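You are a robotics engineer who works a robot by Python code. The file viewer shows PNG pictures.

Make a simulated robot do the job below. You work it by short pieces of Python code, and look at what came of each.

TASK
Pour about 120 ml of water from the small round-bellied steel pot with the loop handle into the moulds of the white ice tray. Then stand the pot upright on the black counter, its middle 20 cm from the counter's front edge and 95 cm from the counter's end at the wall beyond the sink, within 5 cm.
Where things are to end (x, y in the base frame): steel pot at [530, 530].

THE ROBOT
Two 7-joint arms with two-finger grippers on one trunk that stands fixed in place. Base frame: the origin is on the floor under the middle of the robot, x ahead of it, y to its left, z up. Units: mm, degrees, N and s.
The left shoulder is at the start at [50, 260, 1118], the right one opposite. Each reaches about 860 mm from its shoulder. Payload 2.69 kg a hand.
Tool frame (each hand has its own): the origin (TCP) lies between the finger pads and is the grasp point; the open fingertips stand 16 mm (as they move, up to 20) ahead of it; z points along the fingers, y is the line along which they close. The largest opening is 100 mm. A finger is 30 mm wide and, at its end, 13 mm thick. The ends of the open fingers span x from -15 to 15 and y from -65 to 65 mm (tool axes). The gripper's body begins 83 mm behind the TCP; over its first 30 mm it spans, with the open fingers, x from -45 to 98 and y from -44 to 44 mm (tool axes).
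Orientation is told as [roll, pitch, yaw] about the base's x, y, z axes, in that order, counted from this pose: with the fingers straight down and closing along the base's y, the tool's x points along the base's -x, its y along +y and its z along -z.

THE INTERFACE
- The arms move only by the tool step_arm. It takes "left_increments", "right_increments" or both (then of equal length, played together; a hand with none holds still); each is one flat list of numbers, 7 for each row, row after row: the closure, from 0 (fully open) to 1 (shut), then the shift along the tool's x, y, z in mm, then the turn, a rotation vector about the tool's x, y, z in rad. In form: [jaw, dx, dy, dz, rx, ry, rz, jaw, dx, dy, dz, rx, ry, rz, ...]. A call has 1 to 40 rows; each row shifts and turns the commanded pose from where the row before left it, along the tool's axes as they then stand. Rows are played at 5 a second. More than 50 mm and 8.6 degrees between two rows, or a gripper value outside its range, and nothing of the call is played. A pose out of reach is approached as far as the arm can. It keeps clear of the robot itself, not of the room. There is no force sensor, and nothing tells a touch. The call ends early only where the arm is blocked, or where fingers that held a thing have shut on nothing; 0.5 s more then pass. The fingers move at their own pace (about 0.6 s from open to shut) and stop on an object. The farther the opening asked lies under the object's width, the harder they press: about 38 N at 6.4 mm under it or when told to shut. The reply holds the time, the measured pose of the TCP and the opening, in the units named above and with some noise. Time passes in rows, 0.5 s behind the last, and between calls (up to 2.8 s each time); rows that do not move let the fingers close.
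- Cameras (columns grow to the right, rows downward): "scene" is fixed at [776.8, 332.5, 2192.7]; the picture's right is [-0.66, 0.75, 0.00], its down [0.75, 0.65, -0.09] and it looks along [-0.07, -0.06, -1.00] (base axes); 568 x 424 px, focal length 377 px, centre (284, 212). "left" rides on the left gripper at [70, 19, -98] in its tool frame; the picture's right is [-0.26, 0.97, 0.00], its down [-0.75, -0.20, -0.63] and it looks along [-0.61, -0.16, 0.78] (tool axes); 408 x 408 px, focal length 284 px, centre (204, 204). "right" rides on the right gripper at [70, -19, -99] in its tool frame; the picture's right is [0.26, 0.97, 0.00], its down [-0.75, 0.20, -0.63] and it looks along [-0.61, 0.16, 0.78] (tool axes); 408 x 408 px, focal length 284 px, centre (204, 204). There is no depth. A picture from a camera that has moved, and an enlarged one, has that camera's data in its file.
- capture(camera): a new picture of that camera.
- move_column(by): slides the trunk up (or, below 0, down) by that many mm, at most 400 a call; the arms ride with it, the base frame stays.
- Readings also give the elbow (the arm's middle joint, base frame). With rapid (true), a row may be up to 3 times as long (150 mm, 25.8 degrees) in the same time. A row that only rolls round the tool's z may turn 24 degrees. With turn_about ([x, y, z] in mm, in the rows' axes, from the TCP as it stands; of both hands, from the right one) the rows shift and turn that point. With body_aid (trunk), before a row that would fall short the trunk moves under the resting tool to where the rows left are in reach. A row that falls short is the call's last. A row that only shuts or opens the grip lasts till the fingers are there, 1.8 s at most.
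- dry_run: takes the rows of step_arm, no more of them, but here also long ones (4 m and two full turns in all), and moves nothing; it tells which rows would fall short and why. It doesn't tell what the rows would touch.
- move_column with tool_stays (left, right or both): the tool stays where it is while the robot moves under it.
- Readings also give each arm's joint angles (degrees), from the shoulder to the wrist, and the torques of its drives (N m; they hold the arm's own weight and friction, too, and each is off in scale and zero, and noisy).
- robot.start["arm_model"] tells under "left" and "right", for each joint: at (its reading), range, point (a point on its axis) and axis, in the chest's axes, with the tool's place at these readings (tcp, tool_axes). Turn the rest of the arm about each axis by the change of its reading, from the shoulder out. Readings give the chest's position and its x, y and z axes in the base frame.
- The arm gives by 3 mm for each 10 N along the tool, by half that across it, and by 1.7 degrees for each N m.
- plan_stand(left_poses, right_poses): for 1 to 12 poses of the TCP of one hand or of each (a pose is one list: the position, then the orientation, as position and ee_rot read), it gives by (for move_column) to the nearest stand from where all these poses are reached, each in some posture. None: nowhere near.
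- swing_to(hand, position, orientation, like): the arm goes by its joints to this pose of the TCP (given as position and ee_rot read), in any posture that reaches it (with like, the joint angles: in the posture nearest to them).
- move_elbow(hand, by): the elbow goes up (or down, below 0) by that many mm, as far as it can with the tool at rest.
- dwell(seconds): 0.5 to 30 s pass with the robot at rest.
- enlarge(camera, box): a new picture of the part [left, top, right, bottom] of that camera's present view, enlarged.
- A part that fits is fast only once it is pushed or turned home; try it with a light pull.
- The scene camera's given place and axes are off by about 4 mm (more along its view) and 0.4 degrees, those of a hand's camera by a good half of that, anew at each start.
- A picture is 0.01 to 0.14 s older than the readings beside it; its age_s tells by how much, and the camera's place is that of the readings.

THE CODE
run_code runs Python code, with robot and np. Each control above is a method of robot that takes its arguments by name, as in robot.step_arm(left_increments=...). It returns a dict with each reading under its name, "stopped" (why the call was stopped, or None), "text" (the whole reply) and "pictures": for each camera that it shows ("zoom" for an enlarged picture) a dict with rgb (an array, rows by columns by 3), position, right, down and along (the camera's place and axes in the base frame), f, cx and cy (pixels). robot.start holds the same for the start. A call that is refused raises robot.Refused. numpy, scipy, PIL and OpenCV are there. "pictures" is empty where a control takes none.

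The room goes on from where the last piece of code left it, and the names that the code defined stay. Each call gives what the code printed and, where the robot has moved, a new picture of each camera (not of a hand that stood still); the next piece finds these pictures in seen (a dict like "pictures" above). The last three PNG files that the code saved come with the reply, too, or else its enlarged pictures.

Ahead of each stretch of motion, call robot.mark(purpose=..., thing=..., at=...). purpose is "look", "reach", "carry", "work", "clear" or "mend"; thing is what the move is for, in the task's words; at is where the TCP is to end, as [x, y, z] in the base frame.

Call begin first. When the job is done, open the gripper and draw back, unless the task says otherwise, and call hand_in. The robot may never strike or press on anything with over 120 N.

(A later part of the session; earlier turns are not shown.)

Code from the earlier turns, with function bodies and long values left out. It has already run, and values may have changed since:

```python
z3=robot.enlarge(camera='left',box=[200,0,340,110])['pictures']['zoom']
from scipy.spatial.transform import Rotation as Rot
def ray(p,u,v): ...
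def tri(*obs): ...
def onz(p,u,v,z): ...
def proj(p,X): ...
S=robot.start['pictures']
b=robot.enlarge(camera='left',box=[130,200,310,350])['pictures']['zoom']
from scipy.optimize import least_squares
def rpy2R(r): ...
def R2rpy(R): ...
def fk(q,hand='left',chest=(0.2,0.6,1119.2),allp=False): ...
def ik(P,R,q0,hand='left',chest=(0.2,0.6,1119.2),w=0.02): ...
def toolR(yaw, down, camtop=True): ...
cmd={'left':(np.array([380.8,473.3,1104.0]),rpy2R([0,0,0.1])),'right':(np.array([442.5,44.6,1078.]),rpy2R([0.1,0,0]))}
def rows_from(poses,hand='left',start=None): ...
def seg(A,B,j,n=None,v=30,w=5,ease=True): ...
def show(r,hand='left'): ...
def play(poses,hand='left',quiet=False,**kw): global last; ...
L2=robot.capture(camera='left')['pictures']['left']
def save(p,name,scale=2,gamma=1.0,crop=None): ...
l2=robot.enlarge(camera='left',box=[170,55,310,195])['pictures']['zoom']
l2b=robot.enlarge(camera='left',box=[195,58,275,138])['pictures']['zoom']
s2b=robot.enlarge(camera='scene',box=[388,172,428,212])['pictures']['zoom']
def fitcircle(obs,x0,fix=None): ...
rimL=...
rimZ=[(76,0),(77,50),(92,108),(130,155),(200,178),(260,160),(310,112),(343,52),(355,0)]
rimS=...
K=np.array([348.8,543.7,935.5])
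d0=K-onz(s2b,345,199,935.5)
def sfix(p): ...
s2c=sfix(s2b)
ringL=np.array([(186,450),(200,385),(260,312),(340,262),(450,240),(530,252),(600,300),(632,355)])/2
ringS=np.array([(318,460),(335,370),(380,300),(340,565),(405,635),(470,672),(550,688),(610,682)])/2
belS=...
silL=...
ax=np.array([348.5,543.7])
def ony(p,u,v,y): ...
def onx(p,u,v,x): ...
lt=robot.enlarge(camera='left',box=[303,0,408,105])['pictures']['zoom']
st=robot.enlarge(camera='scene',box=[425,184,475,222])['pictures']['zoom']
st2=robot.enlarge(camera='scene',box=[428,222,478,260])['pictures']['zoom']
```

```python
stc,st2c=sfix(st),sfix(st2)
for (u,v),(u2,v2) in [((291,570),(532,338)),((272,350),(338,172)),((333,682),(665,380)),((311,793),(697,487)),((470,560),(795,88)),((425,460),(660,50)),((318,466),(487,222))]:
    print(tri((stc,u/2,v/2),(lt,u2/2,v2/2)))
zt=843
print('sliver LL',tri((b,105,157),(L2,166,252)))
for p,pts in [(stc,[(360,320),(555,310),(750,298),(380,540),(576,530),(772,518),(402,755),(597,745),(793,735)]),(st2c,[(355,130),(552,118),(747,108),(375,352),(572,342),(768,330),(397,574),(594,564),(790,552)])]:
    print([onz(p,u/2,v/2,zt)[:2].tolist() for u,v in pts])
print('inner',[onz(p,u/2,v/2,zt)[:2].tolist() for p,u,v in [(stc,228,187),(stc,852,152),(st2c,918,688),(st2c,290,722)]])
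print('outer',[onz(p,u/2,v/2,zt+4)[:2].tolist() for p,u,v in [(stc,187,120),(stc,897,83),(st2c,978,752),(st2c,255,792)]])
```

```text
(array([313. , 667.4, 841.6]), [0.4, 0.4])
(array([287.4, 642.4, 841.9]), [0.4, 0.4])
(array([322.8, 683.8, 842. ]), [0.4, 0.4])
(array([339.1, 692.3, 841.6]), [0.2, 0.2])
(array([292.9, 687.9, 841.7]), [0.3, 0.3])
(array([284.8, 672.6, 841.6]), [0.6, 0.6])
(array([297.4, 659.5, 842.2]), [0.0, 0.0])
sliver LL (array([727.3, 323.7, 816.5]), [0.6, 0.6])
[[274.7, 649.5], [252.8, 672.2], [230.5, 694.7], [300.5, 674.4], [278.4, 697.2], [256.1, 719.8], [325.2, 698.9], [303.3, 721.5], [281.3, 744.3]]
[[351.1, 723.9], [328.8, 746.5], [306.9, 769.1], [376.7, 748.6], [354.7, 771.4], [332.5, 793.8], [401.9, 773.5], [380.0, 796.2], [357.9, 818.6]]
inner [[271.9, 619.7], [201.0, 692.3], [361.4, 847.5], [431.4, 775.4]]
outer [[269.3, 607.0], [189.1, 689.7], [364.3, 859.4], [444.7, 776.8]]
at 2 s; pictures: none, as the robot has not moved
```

```python
TC=np.array([316.4,733.7,842.]);ul=np.array([np.cos(np.radians(44.3)),np.sin(np.radians(44.3)),0]);us=np.array([ul[1],-ul[0],0])
def potR(yaw,tilt): return Rot.from_euler('ZY',[yaw,tilt],degrees=True).as_matrix()
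sp_off=np.array([117.5,0,26.2])
def pose_sp(spout,yaw,tilt,dn): return (np.array(spout)-potR(yaw,tilt)@sp_off, toolR(yaw,dn+tilt,False))
qn=np.array(last['left_joint angles'])
for dn in (45,55):
  for yaw in (-45,-25):
    G=(np.array([287,546,880.]),toolR(-2,dn,False))
    PG=(G[0]-G[1][:,2]*55,G[1])
    keys=[PG,G,(G[0]+[0,0,70],G[1]),pose_sp(TC+[0,0,110],yaw,10,dn),pose_sp(TC+[0,0,70],yaw,50,dn),pose_sp(TC+ul*60+[0,0,50],yaw,70,dn),pose_sp(TC-ul*60+[0,0,40],yaw,90,dn),pose_sp(TC+[0,0,120],yaw,0,dn),pose_sp(np.array([530,530,906.2])+potR(yaw,0)@[55.5,0,0],yaw,0,dn)]
    print(dn,yaw,robot.dry_run(left_increments=rows_from([(*k,0) for k in keys]))['text'][:400])
    q=qn.copy();prev=cmd['left']
    for k in keys:
        for P,R,j in seg(prev,k,0,n=4,ease=False): q,e=ik(P,R,q)
        prev=k;print('   ',k[0].round(0),q.round(0),round(e,1),fk(q,allp=True)[2][3][0].round(0))
```

```text
45 -45 left hand would fall short: row 8 (row 8: the arm is stretched; short by 7.0 mm and 4.0 degrees; another posture of the arm reaches the last pose; with body_aid the robot looks for a place from which the rows are in reach)
    [248. 547. 919.] [  83.  142. -100.  132.  101.  -32.  -23.] 0.0 [-197.  478. 1147.]
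    [287. 546. 880.] [  82.  132. -107.  128.   87.  -25.  -10.] 0.0 [-155.  519. 1142.]
    [287. 546. 950.] [ 82. 136. -92. 131.  97. -36. -11.] 0.0 [-171.  505. 1148.]
    [231. 819. 947.] [  94.   90.  -97.   17.  124. -105. -114.] 0.1 [  71.  591. 1118.]
    [249. 801. 985.] [  91.   99.  -77.   64.   79. -103.  -82.] 0.0 [  19.  590. 1123.]
    [314. 821. 993.] [  91.   83.  -78.   53.   57. -106.  -81.] 0.0 [ 112.  585. 1124.]
    [ 255.  710. 1000.] [  29.  101.  -34.   96.   66. -115.  -51.] 0.0 [  39.  586. 1174.]
    [233. 817. 936.] [  54.   86.  -65.    7.  139. -109. -119.] 11.4 [  90.  588. 1101.]
    [486. 574. 880.] [ 57.  87. -71.  75. 137. -57. -77.] 0.0 [  85.  589. 1104.]
45 -25 left hand would fall short: row 7, 8 (row 7: joint 3, 6 at its end (1 is at the shoulder); short by 69.0 mm and 12.0 degrees; another posture of the arm reaches the last pose; with body_aid the robot looks for a place from which the rows are in reach)
    [248. 547. 919.] [  83.  142. -100.  132.  101.  -32.  -23.] 0.0 [-197.  478. 1147.]
    [287. 546. 880.] [  82.  132. -107.  128.   87.  -25.  -10.] 0.0 [-155.  519. 1142.]
    [287. 546. 950.] [ 82. 136. -92. 131.  97. -36. -11.] 0.0 [-171.  505. 1148.]
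    [207. 785. 947.] [ 94. 116. -92.  63. 122. -84. -80.] 0.0 [ -75.  566. 1109.]
    [230. 774. 985.] [  77.  105.  -70.   73.   86. -101.  -57.] 0.0 [ -13.  584. 1141.]
    [301. 803. 993.] [  82.   80.  -65.   50.   55. -114.  -64.] 0.0 [ 123.  583. 1117.]
    [ 250.  703. 1000.] [ 135.   79. -147.   70.   74. -115.  -43.] 61.5 [ 115.  582. 1161.]
    [210. 783. 936.] [ 118.  118. -100.   59.  116.  -90.  -81.] 0.0 [ -69.  561. 1052.]
    [474. 556. 880.] [ 117.   98. -129.   94.  115.  -40.  -43.] 0.0 [  31.  590. 1095.]
55 -45 left hand would fall short: row 7, 8 (row 7: joint 6 at its end (1 is at the shoulder); short by 78.0 mm and 13.0 degrees; another posture of the arm reaches the last pose; with body_aid the robot looks for a place from which the rows are in reach)
    [255. 547. 925.] [ 73. 136. -90. 131.  98. -39. -11.] 0.0 [-165.  502. 1185.]
    [287. 546. 880.] [ 71. 127. -96. 128.  87. -32.  -2.] 0.0 [-124.  536. 1176.]
    [287. 546. 950.] [ 73. 131. -83. 130.  98. -44.  -5.] 0.0 [-144.  521. 1180.]
    [231. 819. 947.] [  84.   97.  -82.   36.  113.  -98. -104.] 0.0 [  32.  591. 1124.]
    [249. 801. 985.] [  78.   99.  -69.   69.   73. -103.  -78.] 0.0 [  22.  590. 1132.]
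    [314. 821. 993.] [  81.   81.  -69.   56.   48. -108.  -79.] 0.0 [ 119.  584. 1115.]
    [ 255.  710. 1000.] [ 136.   83. -147.   83.   55. -115.  -54.] 59.7 [  97.  587. 1144.]
    [233. 817. 936.] [ 100.   91. -107.   20.  129. -102. -113.] 0.1 [  65.  591. 1116.]
    [486. 574. 880.] [  96.   85. -109.   76.  126.  -59.  -67.] 0.0 [  98.  588. 1117.]
55 -25 left hand would fall short: row 7, 8 (row 7: joint 3, 6 at its end (1 is at the shoulder); short by 74.0 mm and 14.0 degrees; another posture of the arm reaches the last pose; with body_aid the robot looks for a place from which the rows are in reach)
    [255. 547. 925.] [ 73. 136. -90. 131.  98. -39. -11.] 0.0 [-165.  502. 1185.]
    [287. 546. 880.] [ 71. 127. -96. 128.  87. -32.  -2.] 0.0 [-124.  536. 1176.]
    [287. 546. 950.] [ 73. 131. -83. 130.  98. -44.  -5.] 0.0 [-144.  521. 1180.]
    [207. 785. 947.] [ 82. 115. -86.  66. 118. -82. -75.] 0.0 [ -69.  569. 1137.]
    [230. 774. 985.] [  66.  102.  -62.   73.   81. -105.  -55.] 0.0 [   5.  587. 1149.]
    [301. 803. 993.] [  94.   78.  -86.   48.   54. -115.  -63.] 0.0 [ 140.  579. 1127.]
    [ 250.  703. 1000.] [ 126.   74. -147.   67.   73. -115.  -43.] 68.6 [ 141.  575. 1165.]
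    [210. 783. 936.] [ 142.  119. -100.   63.   86. -104.  -75.] 0.0 [ -33.  560. 1006.]
    [474. 556. 880.] [ 139.   95. -147.   94.  103.  -51.  -32.] 0.0 [  50.  590. 1094.]
at 2 s; pictures: scene
```

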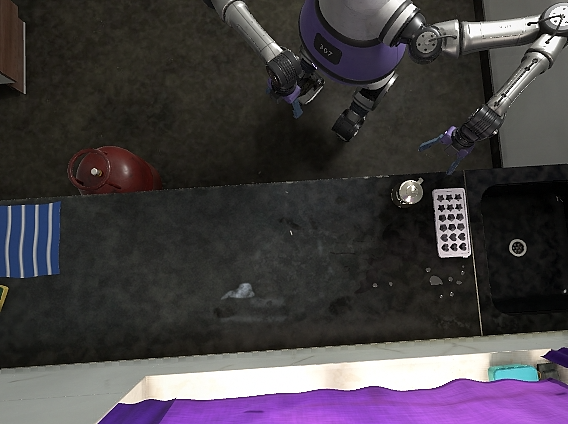

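```python
dn=42
G=(np.array([287,545.8,880.]),toolR(-2,dn,False))
PG=(G[0]-G[1][:,2]*50,G[1])
robot.mark(purpose='reach',thing='steel pot (loop handle)',at=G[0].tolist())
ps=seg(cmd['left'],PG,0)
ps=[(P,R,0.5*min(1,(i+1)/5)) for i,(P,R,j) in enumerate(ps)]
r=play(ps)
c_=robot.capture(camera='left');print(c_['text'])
L3=c_['pictures']['left']
l3=robot.enlarge(camera='left',box=[130,90,350,310])['pictures']['zoom']
save(l3,'a.png',2,0.7)
print(proj(l3,[[287,545.8,880],[282,539,885],[282,552.5,885]])*2)
```

```text
t 4.6 stopped None
  position [249.1, 546.3, 912.4]
  ee_rot [0.0, -48.1, -1.9]
  gripper_width 50.2
  joint angles [84.9, 143.3, -103.6, 131.7, 101.9, -29.0, -26.4]
  joint torques [-6.63, 1.04, 4.93, -0.01, -0.06, 0.9, -0.01]
  elbow [-203.5, 472.3, 1138.3]
  chest [0.2, 0.6, 1118.8]
  cmd [249.9 547.1 913.5] [  0. -48.  -2.]
taken
[[272.1895171  178.4967491 ]
 [228.29734969 213.43264233]
 [315.2828548  191.40694924]]
at 5 s; pictures: scene, left, a.png
```

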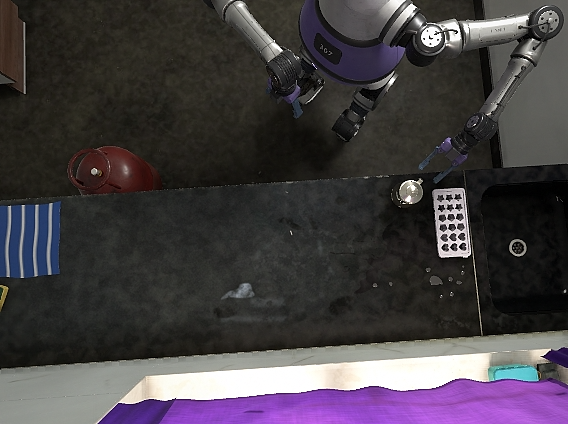

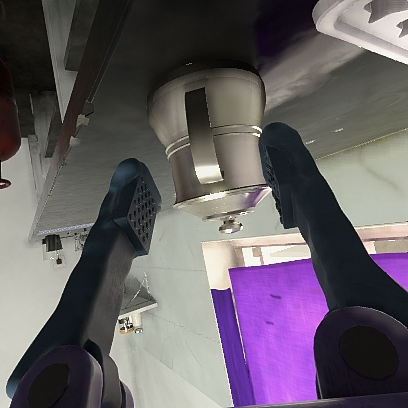

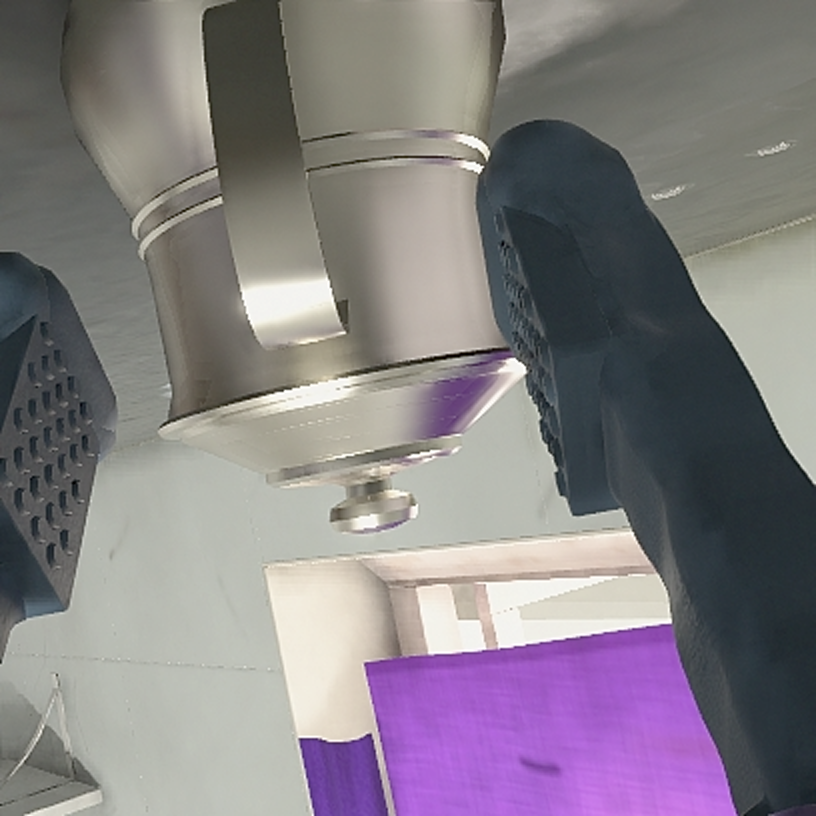

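```python
l4=robot.enlarge(camera='left',box=[115,52,305,242])['pictures']['zoom']
l5=robot.enlarge(camera='left',box=[308,0,408,100])['pictures']['zoom']
save(l4,'a.png',2,0.6);save(l5,'b.png',2,0.8)
```

```text
at 5 s; pictures: a.png, b.png
```

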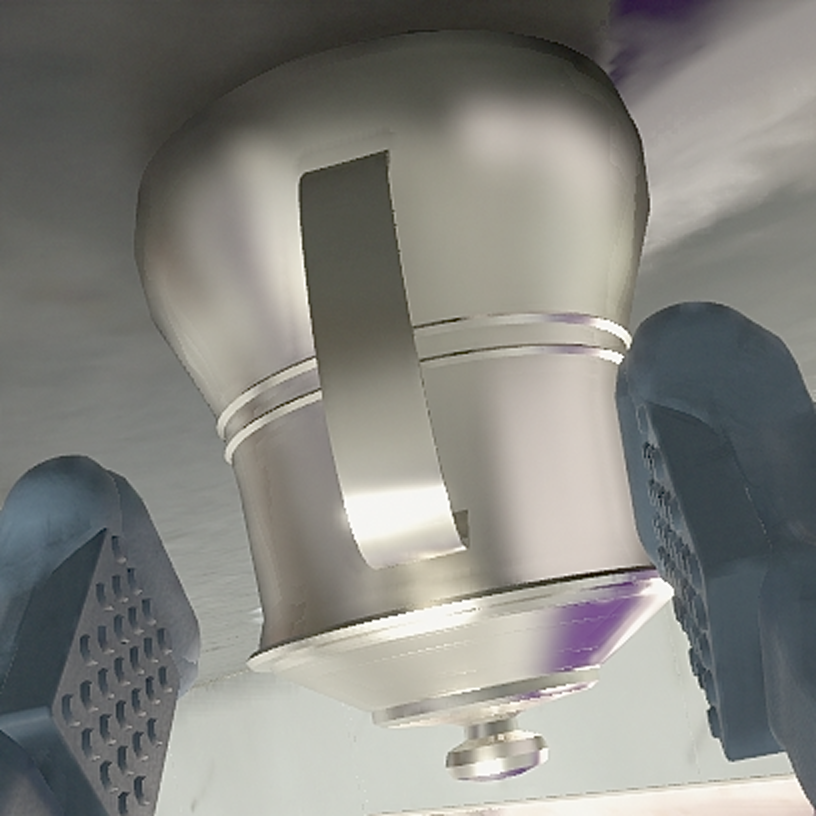

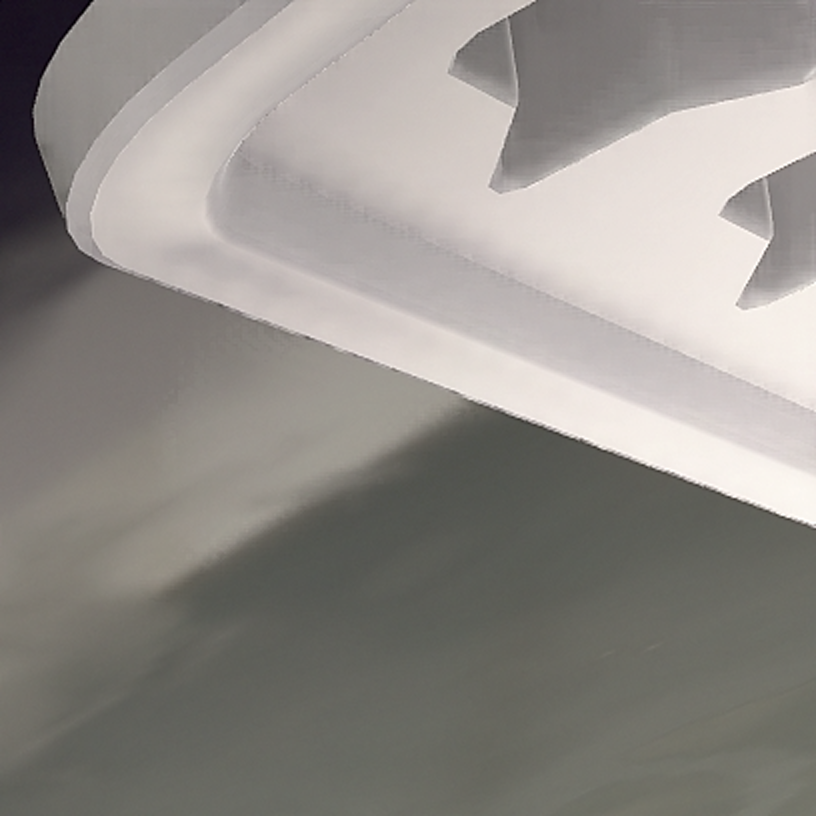

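```python
ax=np.array([348.9,543.9])
sil=[(255,650),(262,620),(255,560),(243,510),(231,468),(217,425),(195,385),(165,340),(143,290),(135,240),(140,190),(160,150),(200,110),(260,76),(330,50),(400,35),(470,30),(540,38),(590,58),(620,95),(640,140),(650,195),(645,250),(635,300),(630,335),(617,390),(620,440),(630,500),(650,558)]
for u,v in sil:
    o,d=ray(l4,u/2,v/2);t=((ax-o[:2])@d[:2])/(d[:2]@d[:2]);X=o+t*d
    print((u,v),round(np.linalg.norm(X[:2]-ax),1),X[2].round(1))
print('hull')
for z in range(816,836,2):
    print(z,round(min(np.linalg.norm(onz(l4,u/2,v/2,z)[:2]-ax) for u,v in sil[9:23]),1))
print('knob',tri((l4,499/2,768/2),(l2,241.5,381.5),(z3,232,36)))
for u,v in [(387,150),(395,230),(410,320),(428,420),(447,500),(466,547),(467,510)]:
    print(ony(l4,u/2,v/2,552.3),[onx(l4,u/2,v/2,x).tolist() for x in (283,300)])
print(tri((l5,495/2,190/2),(lt,338/2,172/2),(stc,136,175)),tri((l5,741/2,308/2),(lt,266,169),(stc,145.5,285)))
for z in (842,846,848,850):
    print(z,[(round((onz(p,u/2,v/2,z)-TC)@us,1)) for p,u,v in [(l5,560,300),(l5,520,355),(l5,500,407),(lt,500,425),(lt,450,440),(stc,262,500),(stc,218,500)]])
for i in range(4):
    c_=robot.capture(camera='scene');print(c_.keys())
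    break
```

```text
(255, 650) 39.5 908.4
(262, 620) 37.3 903.3
(255, 560) 36.5 892.4
(243, 510) 37.0 883.1
(231, 468) 37.7 875.2
(217, 425) 38.7 867.1
(195, 385) 41.2 859.3
(165, 340) 45.0 850.6
(143, 290) 47.2 841.1
(135, 240) 47.0 831.7
(140, 190) 44.4 822.3
(160, 150) 39.5 815.0
(200, 110) 30.9 807.8
(260, 76) 18.8 802.7
(330, 50) 5.0 800.1
(400, 35) 8.4 800.6
(470, 30) 21.1 803.8
(540, 38) 33.0 810.0
(590, 58) 40.8 817.1
(620, 95) 44.5 825.6
(640, 140) 46.2 834.6
(650, 195) 45.8 844.5
(645, 250) 43.1 853.5
(635, 300) 39.6 861.4
(630, 335) 37.6 867.1
(617, 390) 33.4 875.9
(620, 440) 32.1 884.7
(630, 500) 31.7 895.5
(650, 558) 32.9 906.3
hull
816 28.0
818 31.4
820 34.8
822 38.2
824 41.6
826 44.4
828 44.8
830 45.4
832 46.5
834 46.2
knob (array([348.4, 543.5, 936.9]), [0.6, 1.0, 0.7])
[289.3 552.3 850.2] [[283.0, 553.0, 853.3], [300.0, 551.1, 845.1]]
[280.1 552.3 865. ] [[283.0, 552.0, 863.8], [300.0, 549.9, 856.8]]
[276.8 552.3 877.9] [[283.0, 551.5, 875.8], [300.0, 549.5, 870.1]]
[274.6 552.3 891.2] [[283.0, 551.3, 889.1], [300.0, 549.2, 884.9]]
[277.4 552.3 900.8] [[283.0, 551.6, 899.8], [300.0, 549.6, 896.7]]
[287.5 552.3 905.6] [[283.0, 552.8, 906.2], [300.0, 550.9, 903.8]]
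[297.9 552.3 899.1] [[283.0, 553.9, 901.6], [300.0, 552.1, 898.7]]
(array([287.5, 642.1, 842.7]), [0.5, 0.7, 0.3]) (array([313.1, 667.1, 842.7]), [0.5, 0.8, 0.5])
842 [np.float64(51.2), np.float64(56.0), np.float64(60.3), np.float64(52.5), np.float64(56.5), np.float64(49.3), np.float64(56.4)]
846 [np.float64(48.2), np.float64(52.7), np.float64(56.8), np.float64(51.8), np.float64(55.8), np.float64(51.0), np.float64(58.0)]
848 [np.float64(46.6), np.float64(51.1), np.float64(55.1), np.float64(51.5), np.float64(55.4), np.float64(51.8), np.float64(58.8)]
850 [np.float64(45.1), np.float64(49.4), np.float64(53.4), np.float64(51.2), np.float64(55.0), np.float64(52.6), np.float64(59.6)]
dict_keys(['stopped', 'text', 'taken', 'pictures'])
at 5 s; pictures: none, as the robot has not moved
```

```python
G=(np.array([287.5,545.8,882.]),toolR(-2,dn,False))
ps=seg(cmd['left'],G,0.5,n=5)
ps=[(P,R,j) for (P,R,_),j in zip(ps,[0.5,0.55,0.6,0.65,0.7])]
ps+= [(*G,0.78),(*G,1.0),(*G,1.0)]
r=play(ps)
g0=robot.capture(camera='left')['pictures']['left']
sg=robot.enlarge(camera='scene',box=[375,150,455,220])['pictures']['zoom']
rG=r
save(g0,'a.png',2,0.7);save(sg,'b.png',1,0.7)
```

```text
t 7.1 stopped None
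  position [286.9, 544.8, 879.2]
  ee_rot [0.1, -48.2, -2.1]
  gripper_width 13.0
  joint angles [83.9, 133.1, -109.0, 128.3, 89.1, -21.5, -13.7]
  joint torques [-3.96, 1.57, 5.38, 0.24, -0.12, 1.0, 0.07]
  elbow [-162.8, 514.2, 1132.3]
  chest [0.2, 0.6, 1119.1]
  cmd [287.5 545.8 882. ] [  0. -48.  -2.]
at 7 s; pictures: scene, left, a.png, b.png
```

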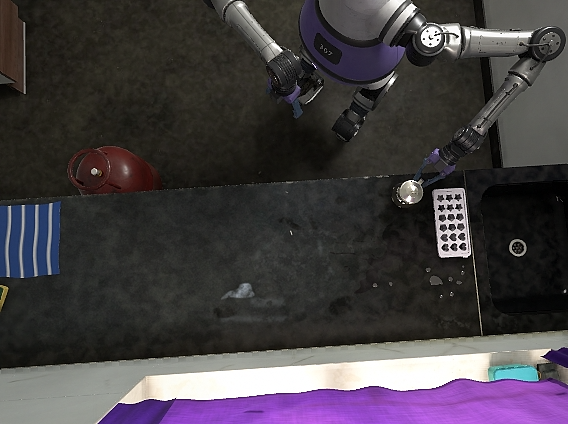

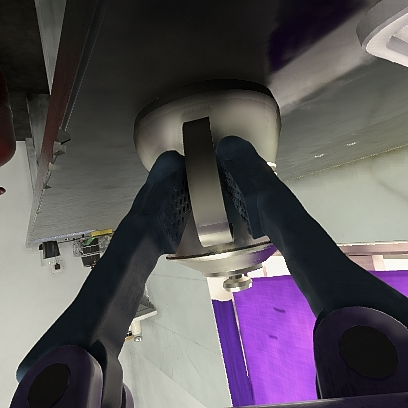

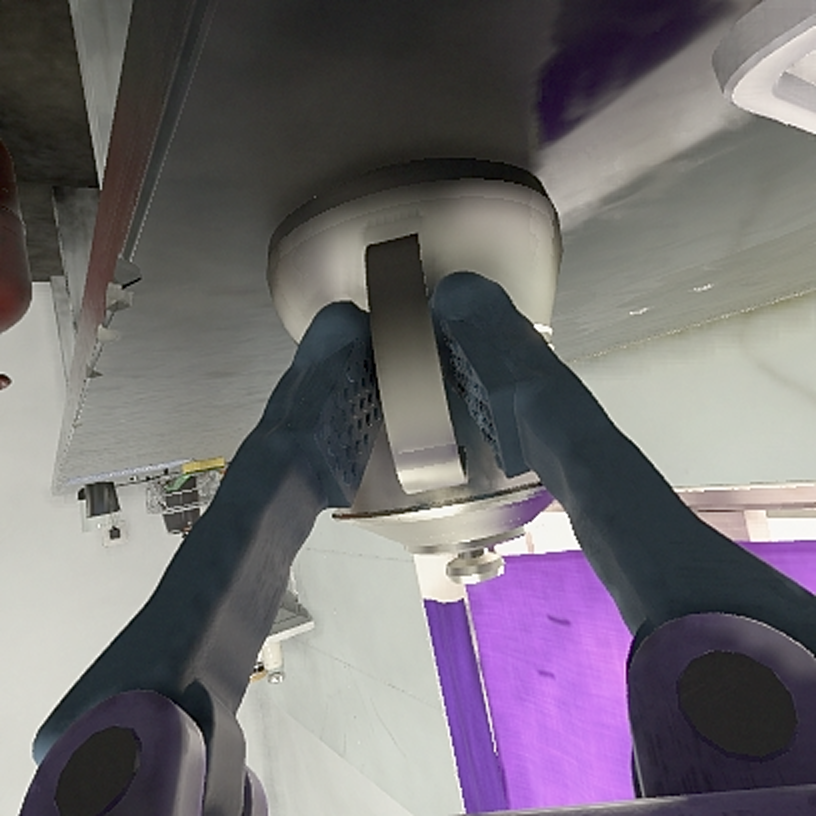

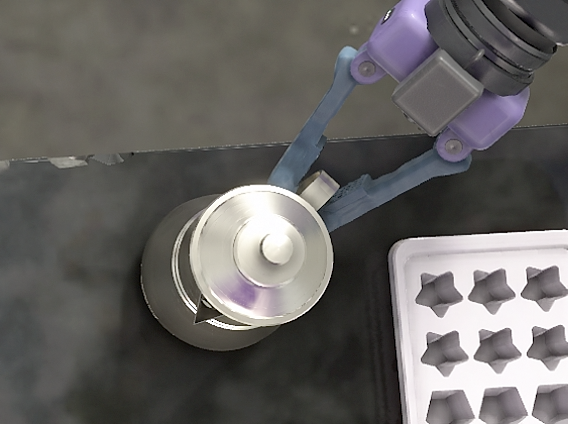

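```python
BOX=[110,70,330,300]
h0=robot.enlarge(camera='left',box=BOX)['pictures']['zoom']
robot.mark(purpose='carry',thing='steel pot',at=[240,780,960])
U=(G[0]+[0,0,22],G[1])
r=play(seg(cmd['left'],U,1.0,n=4))
h1=robot.enlarge(camera='left',box=BOX)['pictures']['zoom']
save(h0,'a.png',2,0.7);save(h1,'b.png',2,0.7)
```

```text
t 8.3 stopped None
  position [287.1, 545.9, 902.0]
  ee_rot [0.0, -48.0, -2.0]
  gripper_width 2.5
  joint angles [83.2, 134.5, -104.3, 129.5, 92.5, -24.7, -14.4]
  joint torques [-4.32, 1.07, 5.91, 0.44, -0.09, 1.16, 0.05]
  elbow [-168.0, 508.4, 1139.6]
  chest [0.3, 0.7, 1119.1]
  cmd [287.5 545.8 904. ] [  0. -48.  -2.]
at 8 s; pictures: scene, left, a.png, b.png
```

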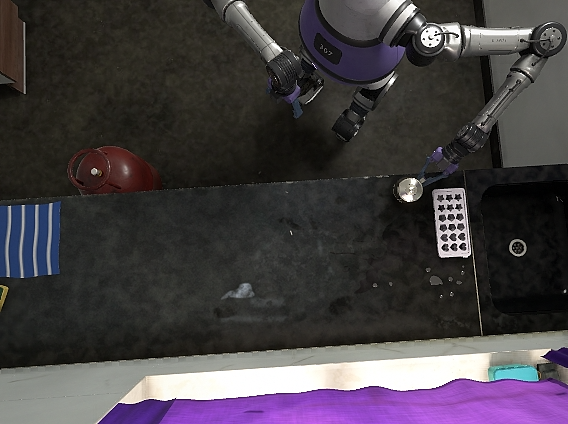

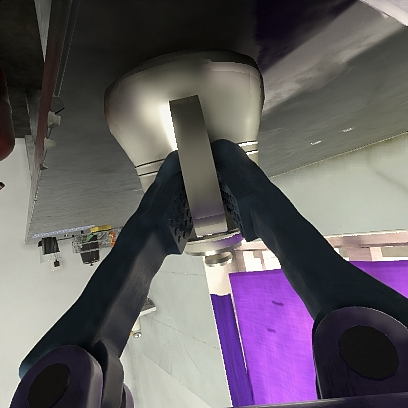

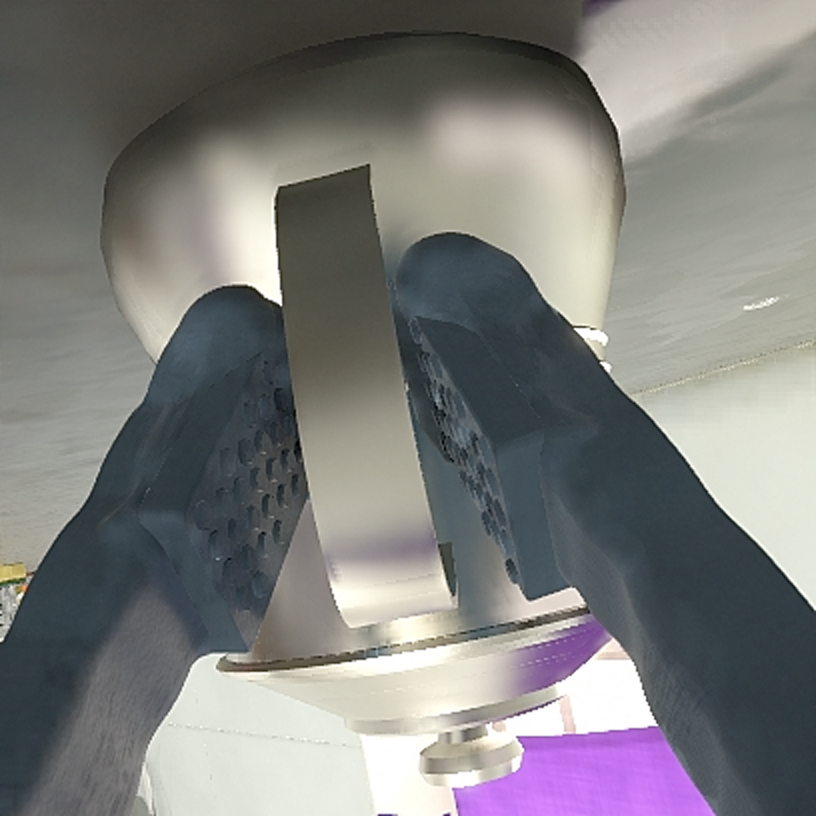

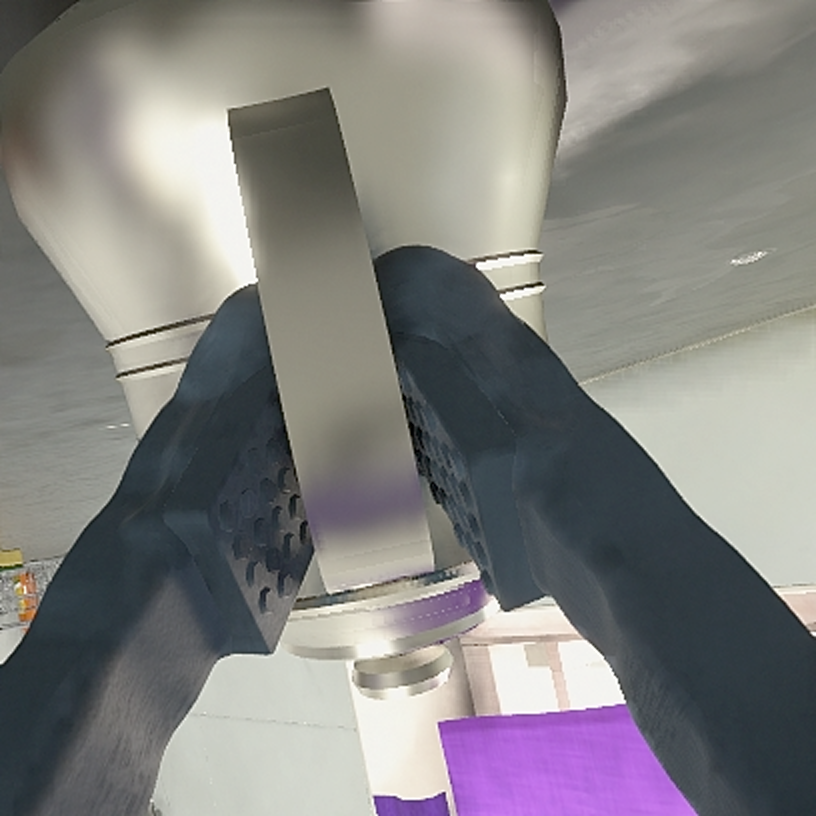

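```python
sg1=robot.enlarge(camera='scene',box=[375,150,455,220])['pictures']['zoom']
save(sg1,'a.png',2,0.6);save(sg,'b.png',2,0.6)
hf=robot.enlarge(camera='left',box=[135,125,275,265])['pictures']['zoom']
save(hf,'c.png',2,0.5)
```

```text
at 8 s; pictures: a.png, b.png, c.png
```

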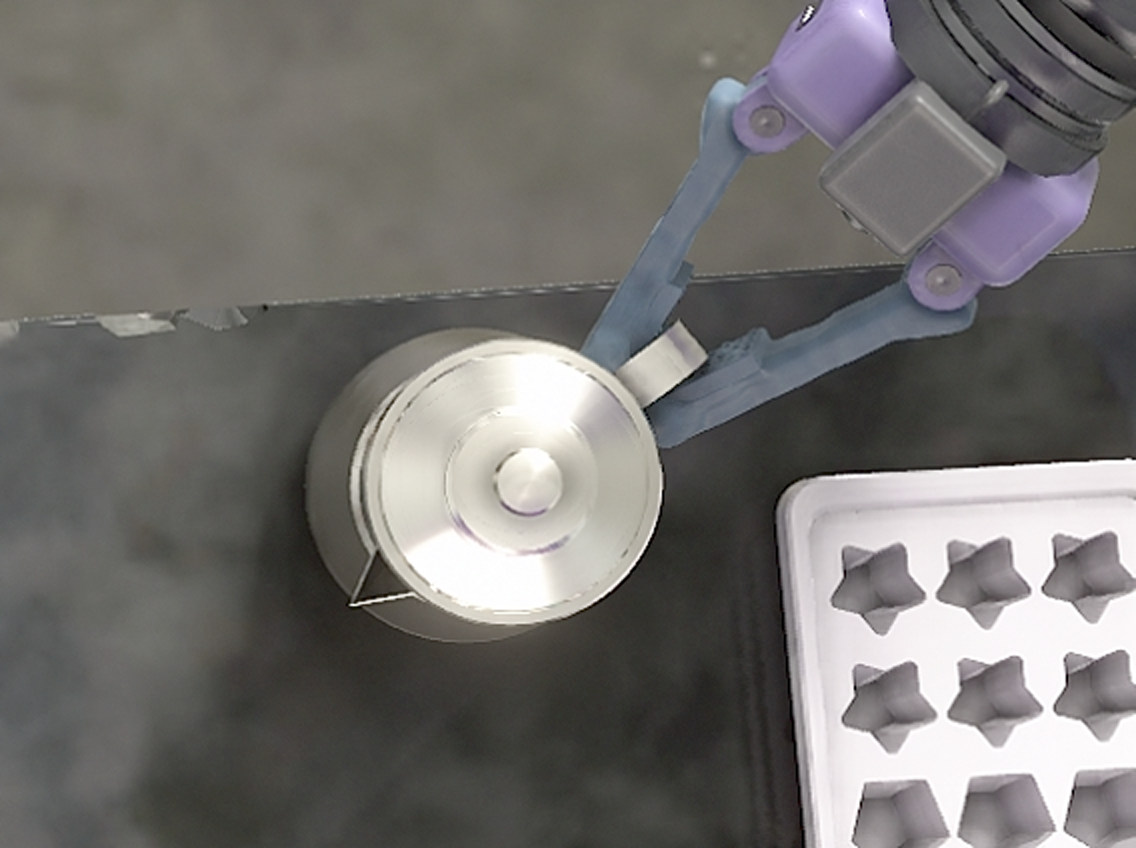

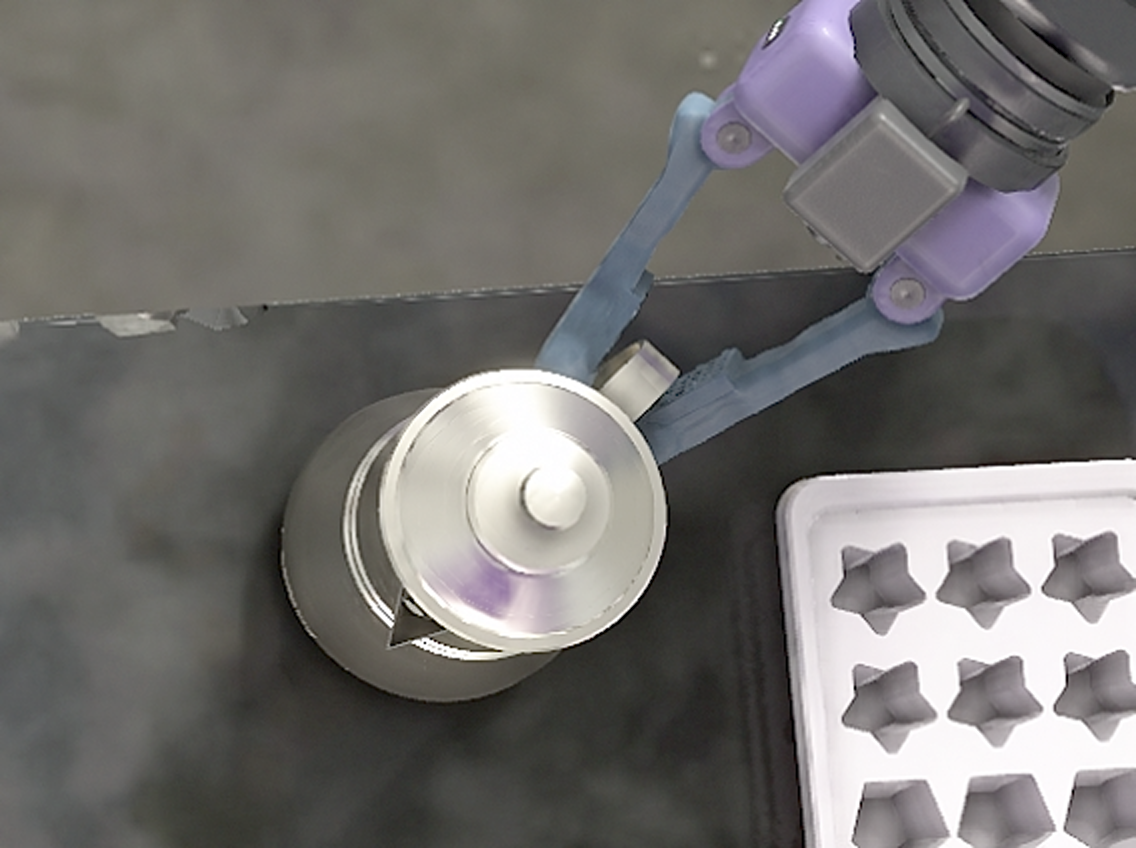

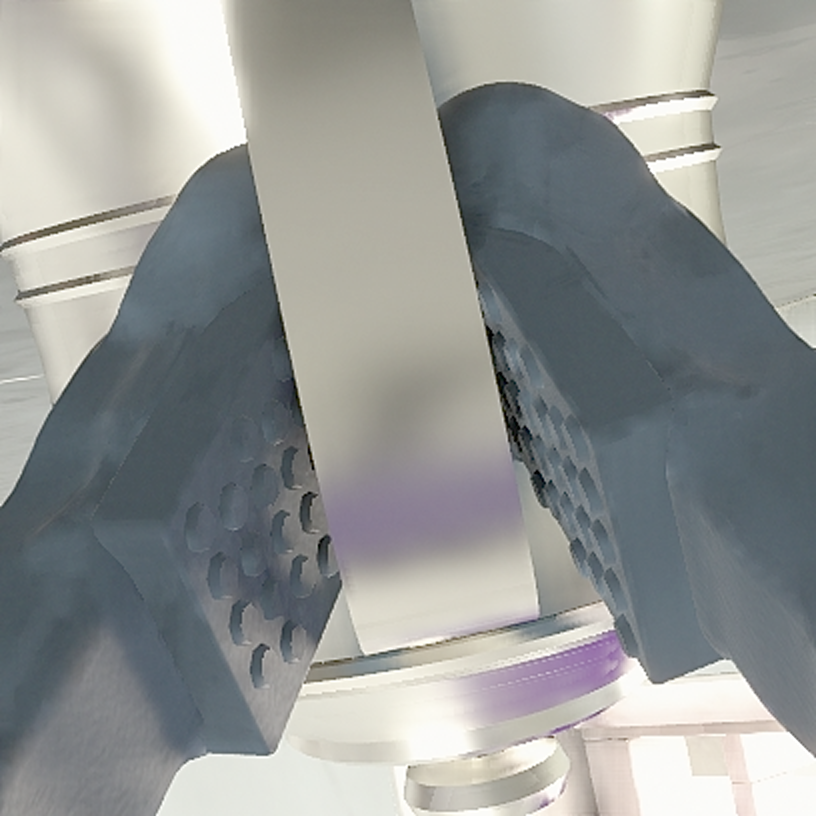

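```python
kn,e=tri((sfix(sg1),529/2,482/2),(h1,402/2,676/2));print('knob',kn,e)
for z in (840,845,850):print('belly c',onz(sfix(sg1),467/2,484/2,z))
print('spout',onz(sfix(sg1),350/2,605/2,903))
def totool(p,r):
    P=np.array(r['left_position']);R=rpy2R(r['left_ee_rot']);q=dict(p)
    q['position']=np.array([70,19,-98.5])
    for k in('right','down','along'):q[k]=R.T@np.array(p[k])
    return q
def mirror(p):
    q=dict(p)
    for k in('position','right','down','along'):q[k]=np.array(p[k])*[1,-1,1]
    return q
tS=totool(S['left'],robot.start)
def tz(p):
    q=dict(tS);q.update({k:p[k] for k in('f','cx','cy')});return q
print('open 100')
for (u,v),(u2,v2) in [((90,189),(329,133)),((87,225),(329,177)),((111,262),(328,222))]:
    print(tri((mirror(tS),u,v),(tS,u2,v2)))
print('open 50')
for (u,v),(u2,v2) in [((42,315),(503,207)),((-10,480),(545,352)),((68,608),(572,516)),((25,615),(620,508))]:
    print(tri((mirror(tz(l3)),u/2,v/2),(tz(l3),u2/2,v2/2)))
print('open 2.5')
for (u,v),(u2,v2) in [((160,535),(588,435)),((275,755),(652,683)),((205,755),(718,658)),((95,520),(668,400))]:
    print(tri((mirror(tz(hf)),u/2,v/2),(tz(hf),u2/2,v2/2)))
print('pivot',tri((mirror(tS),49,386),(tS,368,352)))
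```

```text
knob [352.5 535.6 941.1] [0.1, 0.1]
belly c [330.8 538.1 840. ]
belly c [332.5 537.3 845. ]
belly c [334.1 536.6 850. ]
spout [400.4 525.8 903. ]
open 100
(array([ 3.3, 58.1, 17.4]), [0.1, 0.1])
(array([  5.2,  47.2, -14.8]), [0.6, 0.6])
(array([-15.3,  46.4, -17.1]), [0.1, 0.1])
open 50
(array([ 3.1, 30.7, 19.5]), [0.1, 0.1])
(array([  6. ,  29.2, -15.8]), [0.5, 0.5])
(array([-17.3,  29.9, -14.6]), [0.1, 0.1])
(array([-16.5,  34.9, -15.4]), [0.3, 0.3])
open 2.5
(array([  6.4,  13.9, -19.5]), [0.3, 0.3])
(array([-17.5,  14. , -18.2]), [0.1, 0.1])
(array([-15.9,  18.8, -18.3]), [0.1, 0.1])
(array([  5.6,  19.1, -16.2]), [0.0, 0.0])
pivot (array([  7.9,  34.7, -74.3]), [0.2, 0.2])
at 8 s; pictures: none, as the robot has not moved
```

```python
Dn=(np.array([272.5,547.5,883.]),G[1])
robot.mark(purpose='mend',thing='steel pot (turned in the grip, set it flat again)',at=Dn[0].tolist())
ps=seg(cmd['left'],Dn,1.0,n=6)+[(*Dn,0.8),(*Dn,0.5),(*Dn,0.0)]
r=play(ps)
sg2=robot.enlarge(camera='scene',box=[375,150,455,220])['pictures']['zoom']
h2=robot.enlarge(camera='left',box=[85,70,315,300])['pictures']['zoom']
save(sg2,'a.png',2,0.6);save(h2,'b.png',2,0.7)
```

```text
t 10.8 stopped None
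  position [271.8, 545.5, 883.2]
  ee_rot [0.3, -47.7, -1.8]
  gripper_width 99.9
  joint angles [83.2, 136.1, -108.6, 129.3, 93.0, -22.0, -18.3]
  joint torques [-5.11, 1.26, 5.25, 0.4, -0.16, 1.03, 0.07]
  elbow [-174.6, 502.1, 1141.7]
  chest [0.2, 0.5, 1119.1]
  cmd [272.5 547.5 883. ] [  0. -48.  -2.]
at 11 s; pictures: scene, left, a.png, b.png
```

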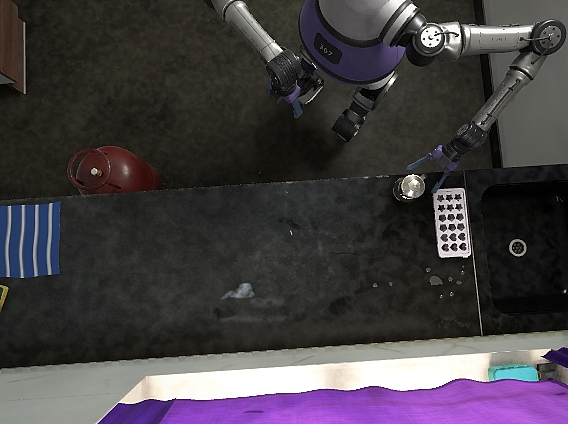

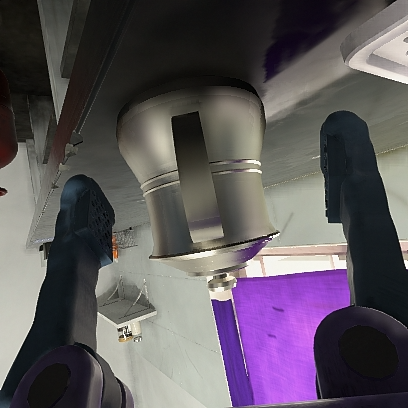

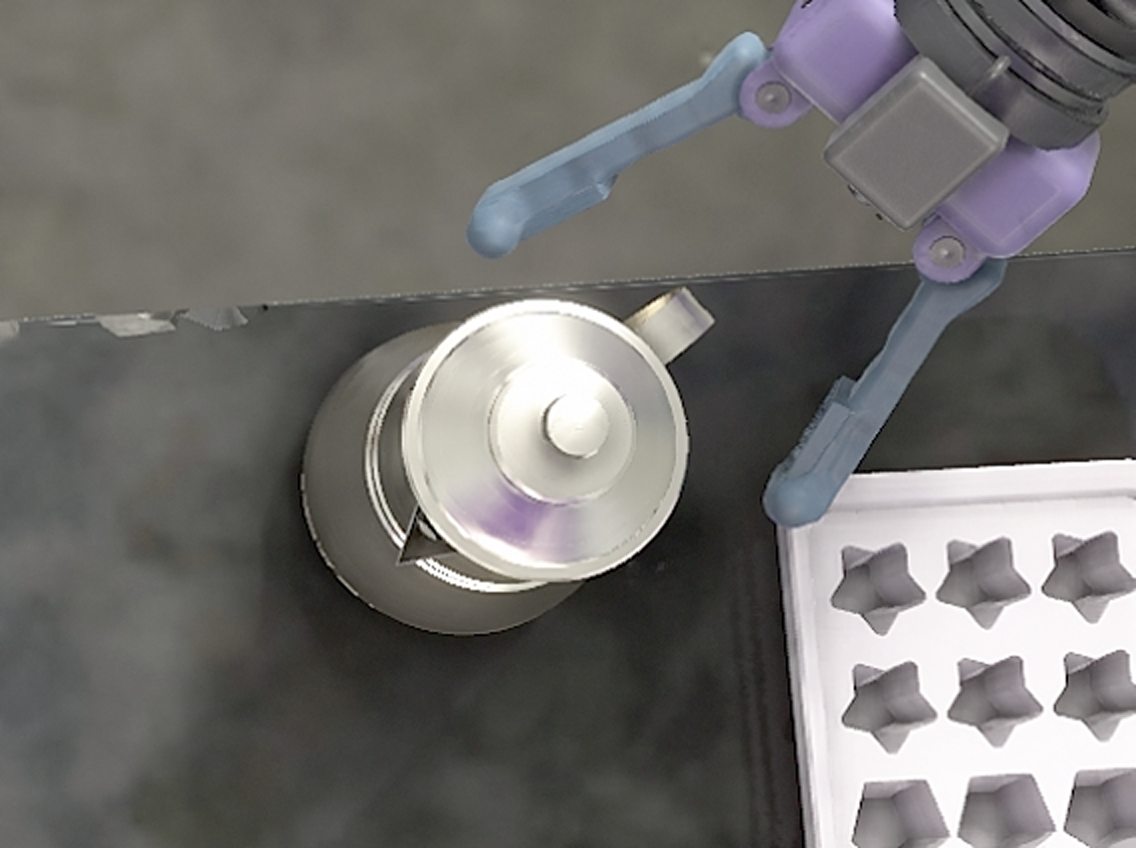

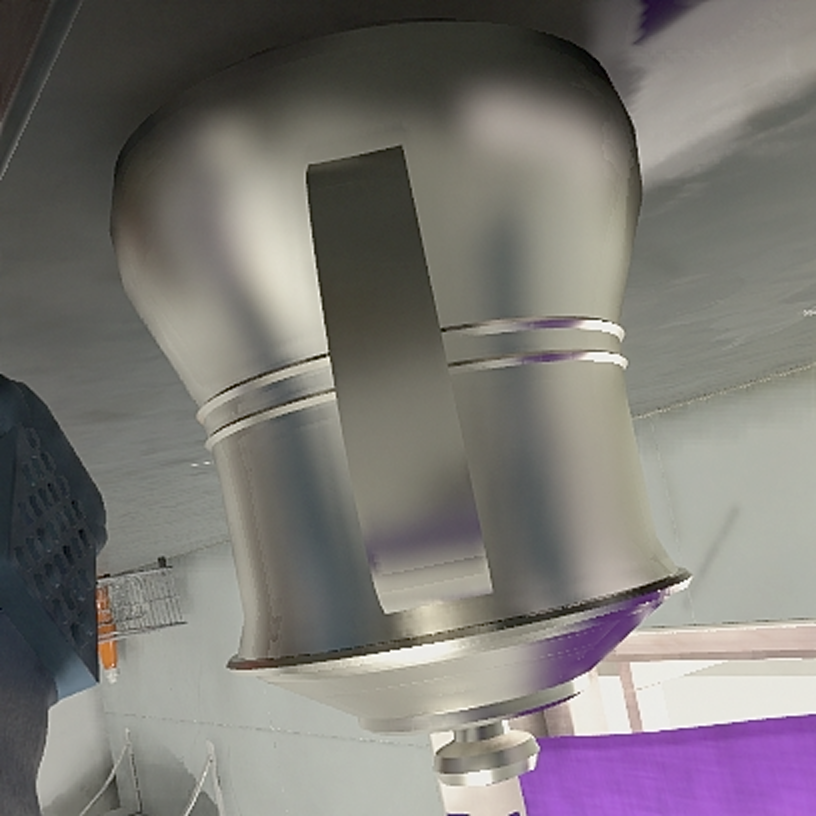

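```python
q=sfix(sg2)
print('knob',tri((q,579/2,425/2),(h2,488/2,772/2)))
kc=onz(q,579/2,425/2,935.5);rc=onz(q,546/2,440/2,909);spt=onz(q,398/2,565/2,906.2);hd=onz(q,700/2,305/2,890)
print(kc,rc,spt,hd,np.degrees(np.arctan2(*(spt-hd)[[1,0]])))
ax=(kc[:2]+rc[:2])/2
silA=[(228,666),(241,645),(240,590),(232,535),(220,480),(210,450),(198,410),(175,375),(145,330),(120,280),(111,230),(116,170)]
silB=[(692,578),(668,555),(650,510),(638,460),(628,400),(623,345),(624,305),(632,255),(641,205),(639,150),(626,105),(603,65)]
for sl in(silA,silB):
    out=[]
    for u,v in sl:
        o,d=ray(h2,u/2,v/2);t=((ax-o[:2])@d[:2])/(d[:2]@d[:2]);X=o+t*d
        out.append((round(float(np.linalg.norm(X[:2]-ax)),1),round(float(X[2]),1)))
    print(out)
# outer profile (z, r)
prof=np.array([(823.5,40),(826,44.4),(830,45.8),(836,46.8),(843,46.5),(852,44),(860,40.5),(867,38),(875,36),(884,35),(893,35),(900,36),(905,38),(908,40)])
g=np.arange(-47,47.1,1.0);zz=np.arange(825,908,1.0)+.5
X,Y,Z=np.meshgrid(g,g,zz,indexing='ij')
m=np.hypot(X,Y)<np.interp(Z,prof[:,0],prof[:,1])-1.0
VX,VZ=X[m],Z[m];print('cap',m.sum()/1000)
def keep(t,lip=(55.5,906.2)):
    t=np.radians(t);return ((VZ*np.cos(t)-VX*np.sin(t))<lip[1]*np.cos(t)-lip[0]*np.sin(t)).sum()/1000
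for t in range(0,100,5):print(t,keep(t),keep(t,(39,908)),min(keep(t,(39,908)),keep(t,(34,895))))
```

```text
knob (array([329.6, 535.4, 937.4]), [1.3, 1.3])
[329.1 536.9 935.5] [329.1 536.8 909. ] [383.5 528.3 906.2] [262.7 548.3 890. ] -9.400780041023838
[(42.6, 909.9), (39.9, 907.0), (38.5, 898.0), (38.1, 888.6), (38.5, 879.1), (39.2, 873.7), (40.0, 866.7), (42.7, 860.3), (46.2, 852.1), (48.8, 843.3), (48.8, 834.6), (46.3, 824.0)]
[(37.8, 910.5), (34.8, 906.1), (33.5, 898.1), (33.2, 889.4), (33.7, 879.1), (34.8, 869.7), (36.3, 863.1), (39.4, 855.3), (42.5, 847.5), (44.1, 838.5), (43.6, 830.3), (41.3, 822.2)]
cap 403.911
0 394.693 403.911 351.126
5 375.435 388.913 340.315
10 356.673 375.091 329.339
15 337.968 361.621 317.886
20 318.222 347.811 305.568
25 296.047 332.793 291.308
30 268.751 315.88 274.048
35 233.703 294.723 251.777
40 191.128 267.1 224.731
45 149.041 232.122 193.812
50 110.174 193.545 163.764
55 79.041 157.222 136.553
60 53.552 124.707 112.459
65 33.416 95.945 90.972
70 17.905 70.641 70.641
75 6.967 48.68 48.68
80 0.793 30.332 30.332
85 0.0 15.552 15.552
90 0.0 5.739 5.739
95 0.0 0.074 0.074
at 11 s; pictures: none, as the robot has not moved
```

```python
dn=37;yaw0=-9.3;PC=np.array([329,535.3])
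G=(np.array([326.5,536.2,881.5]),toolR(yaw0,dn,False))
robot.mark(purpose='reach',thing='steel pot (neck)',at=G[0].tolist())
r=play(seg(cmd['left'],G,0.0,n=6)+[(*G,0.12),(*G,0.24),(*G,0.6),(*G,1.0)])
rG=r
sg3=robot.enlarge(camera='scene',box=[375,150,455,220])['pictures']['zoom']
g0=robot.capture(camera='left')['pictures']['left']
save(sg3,'a.png',2,0.6);save(g0,'b.png',2,0.7)
```

```text
t 14.1 stopped None
  position [326.6, 535.4, 882.9]
  ee_rot [0.2, -52.9, -9.3]
  gripper_width 75.2
  joint angles [91.4, 128.0, -112.8, 123.8, 101.0, -22.0, -29.5]
  joint torques [-2.29, 0.22, 5.65, 0.65, -0.01, 0.97, 0.03]
  elbow [-140.4, 532.0, 1103.9]
  chest [0.2, 0.6, 1119.0]
  cmd [326.5 536.2 881.5] [ -0.  -53.   -9.3]
at 14 s; pictures: scene, left, a.png, b.png
```

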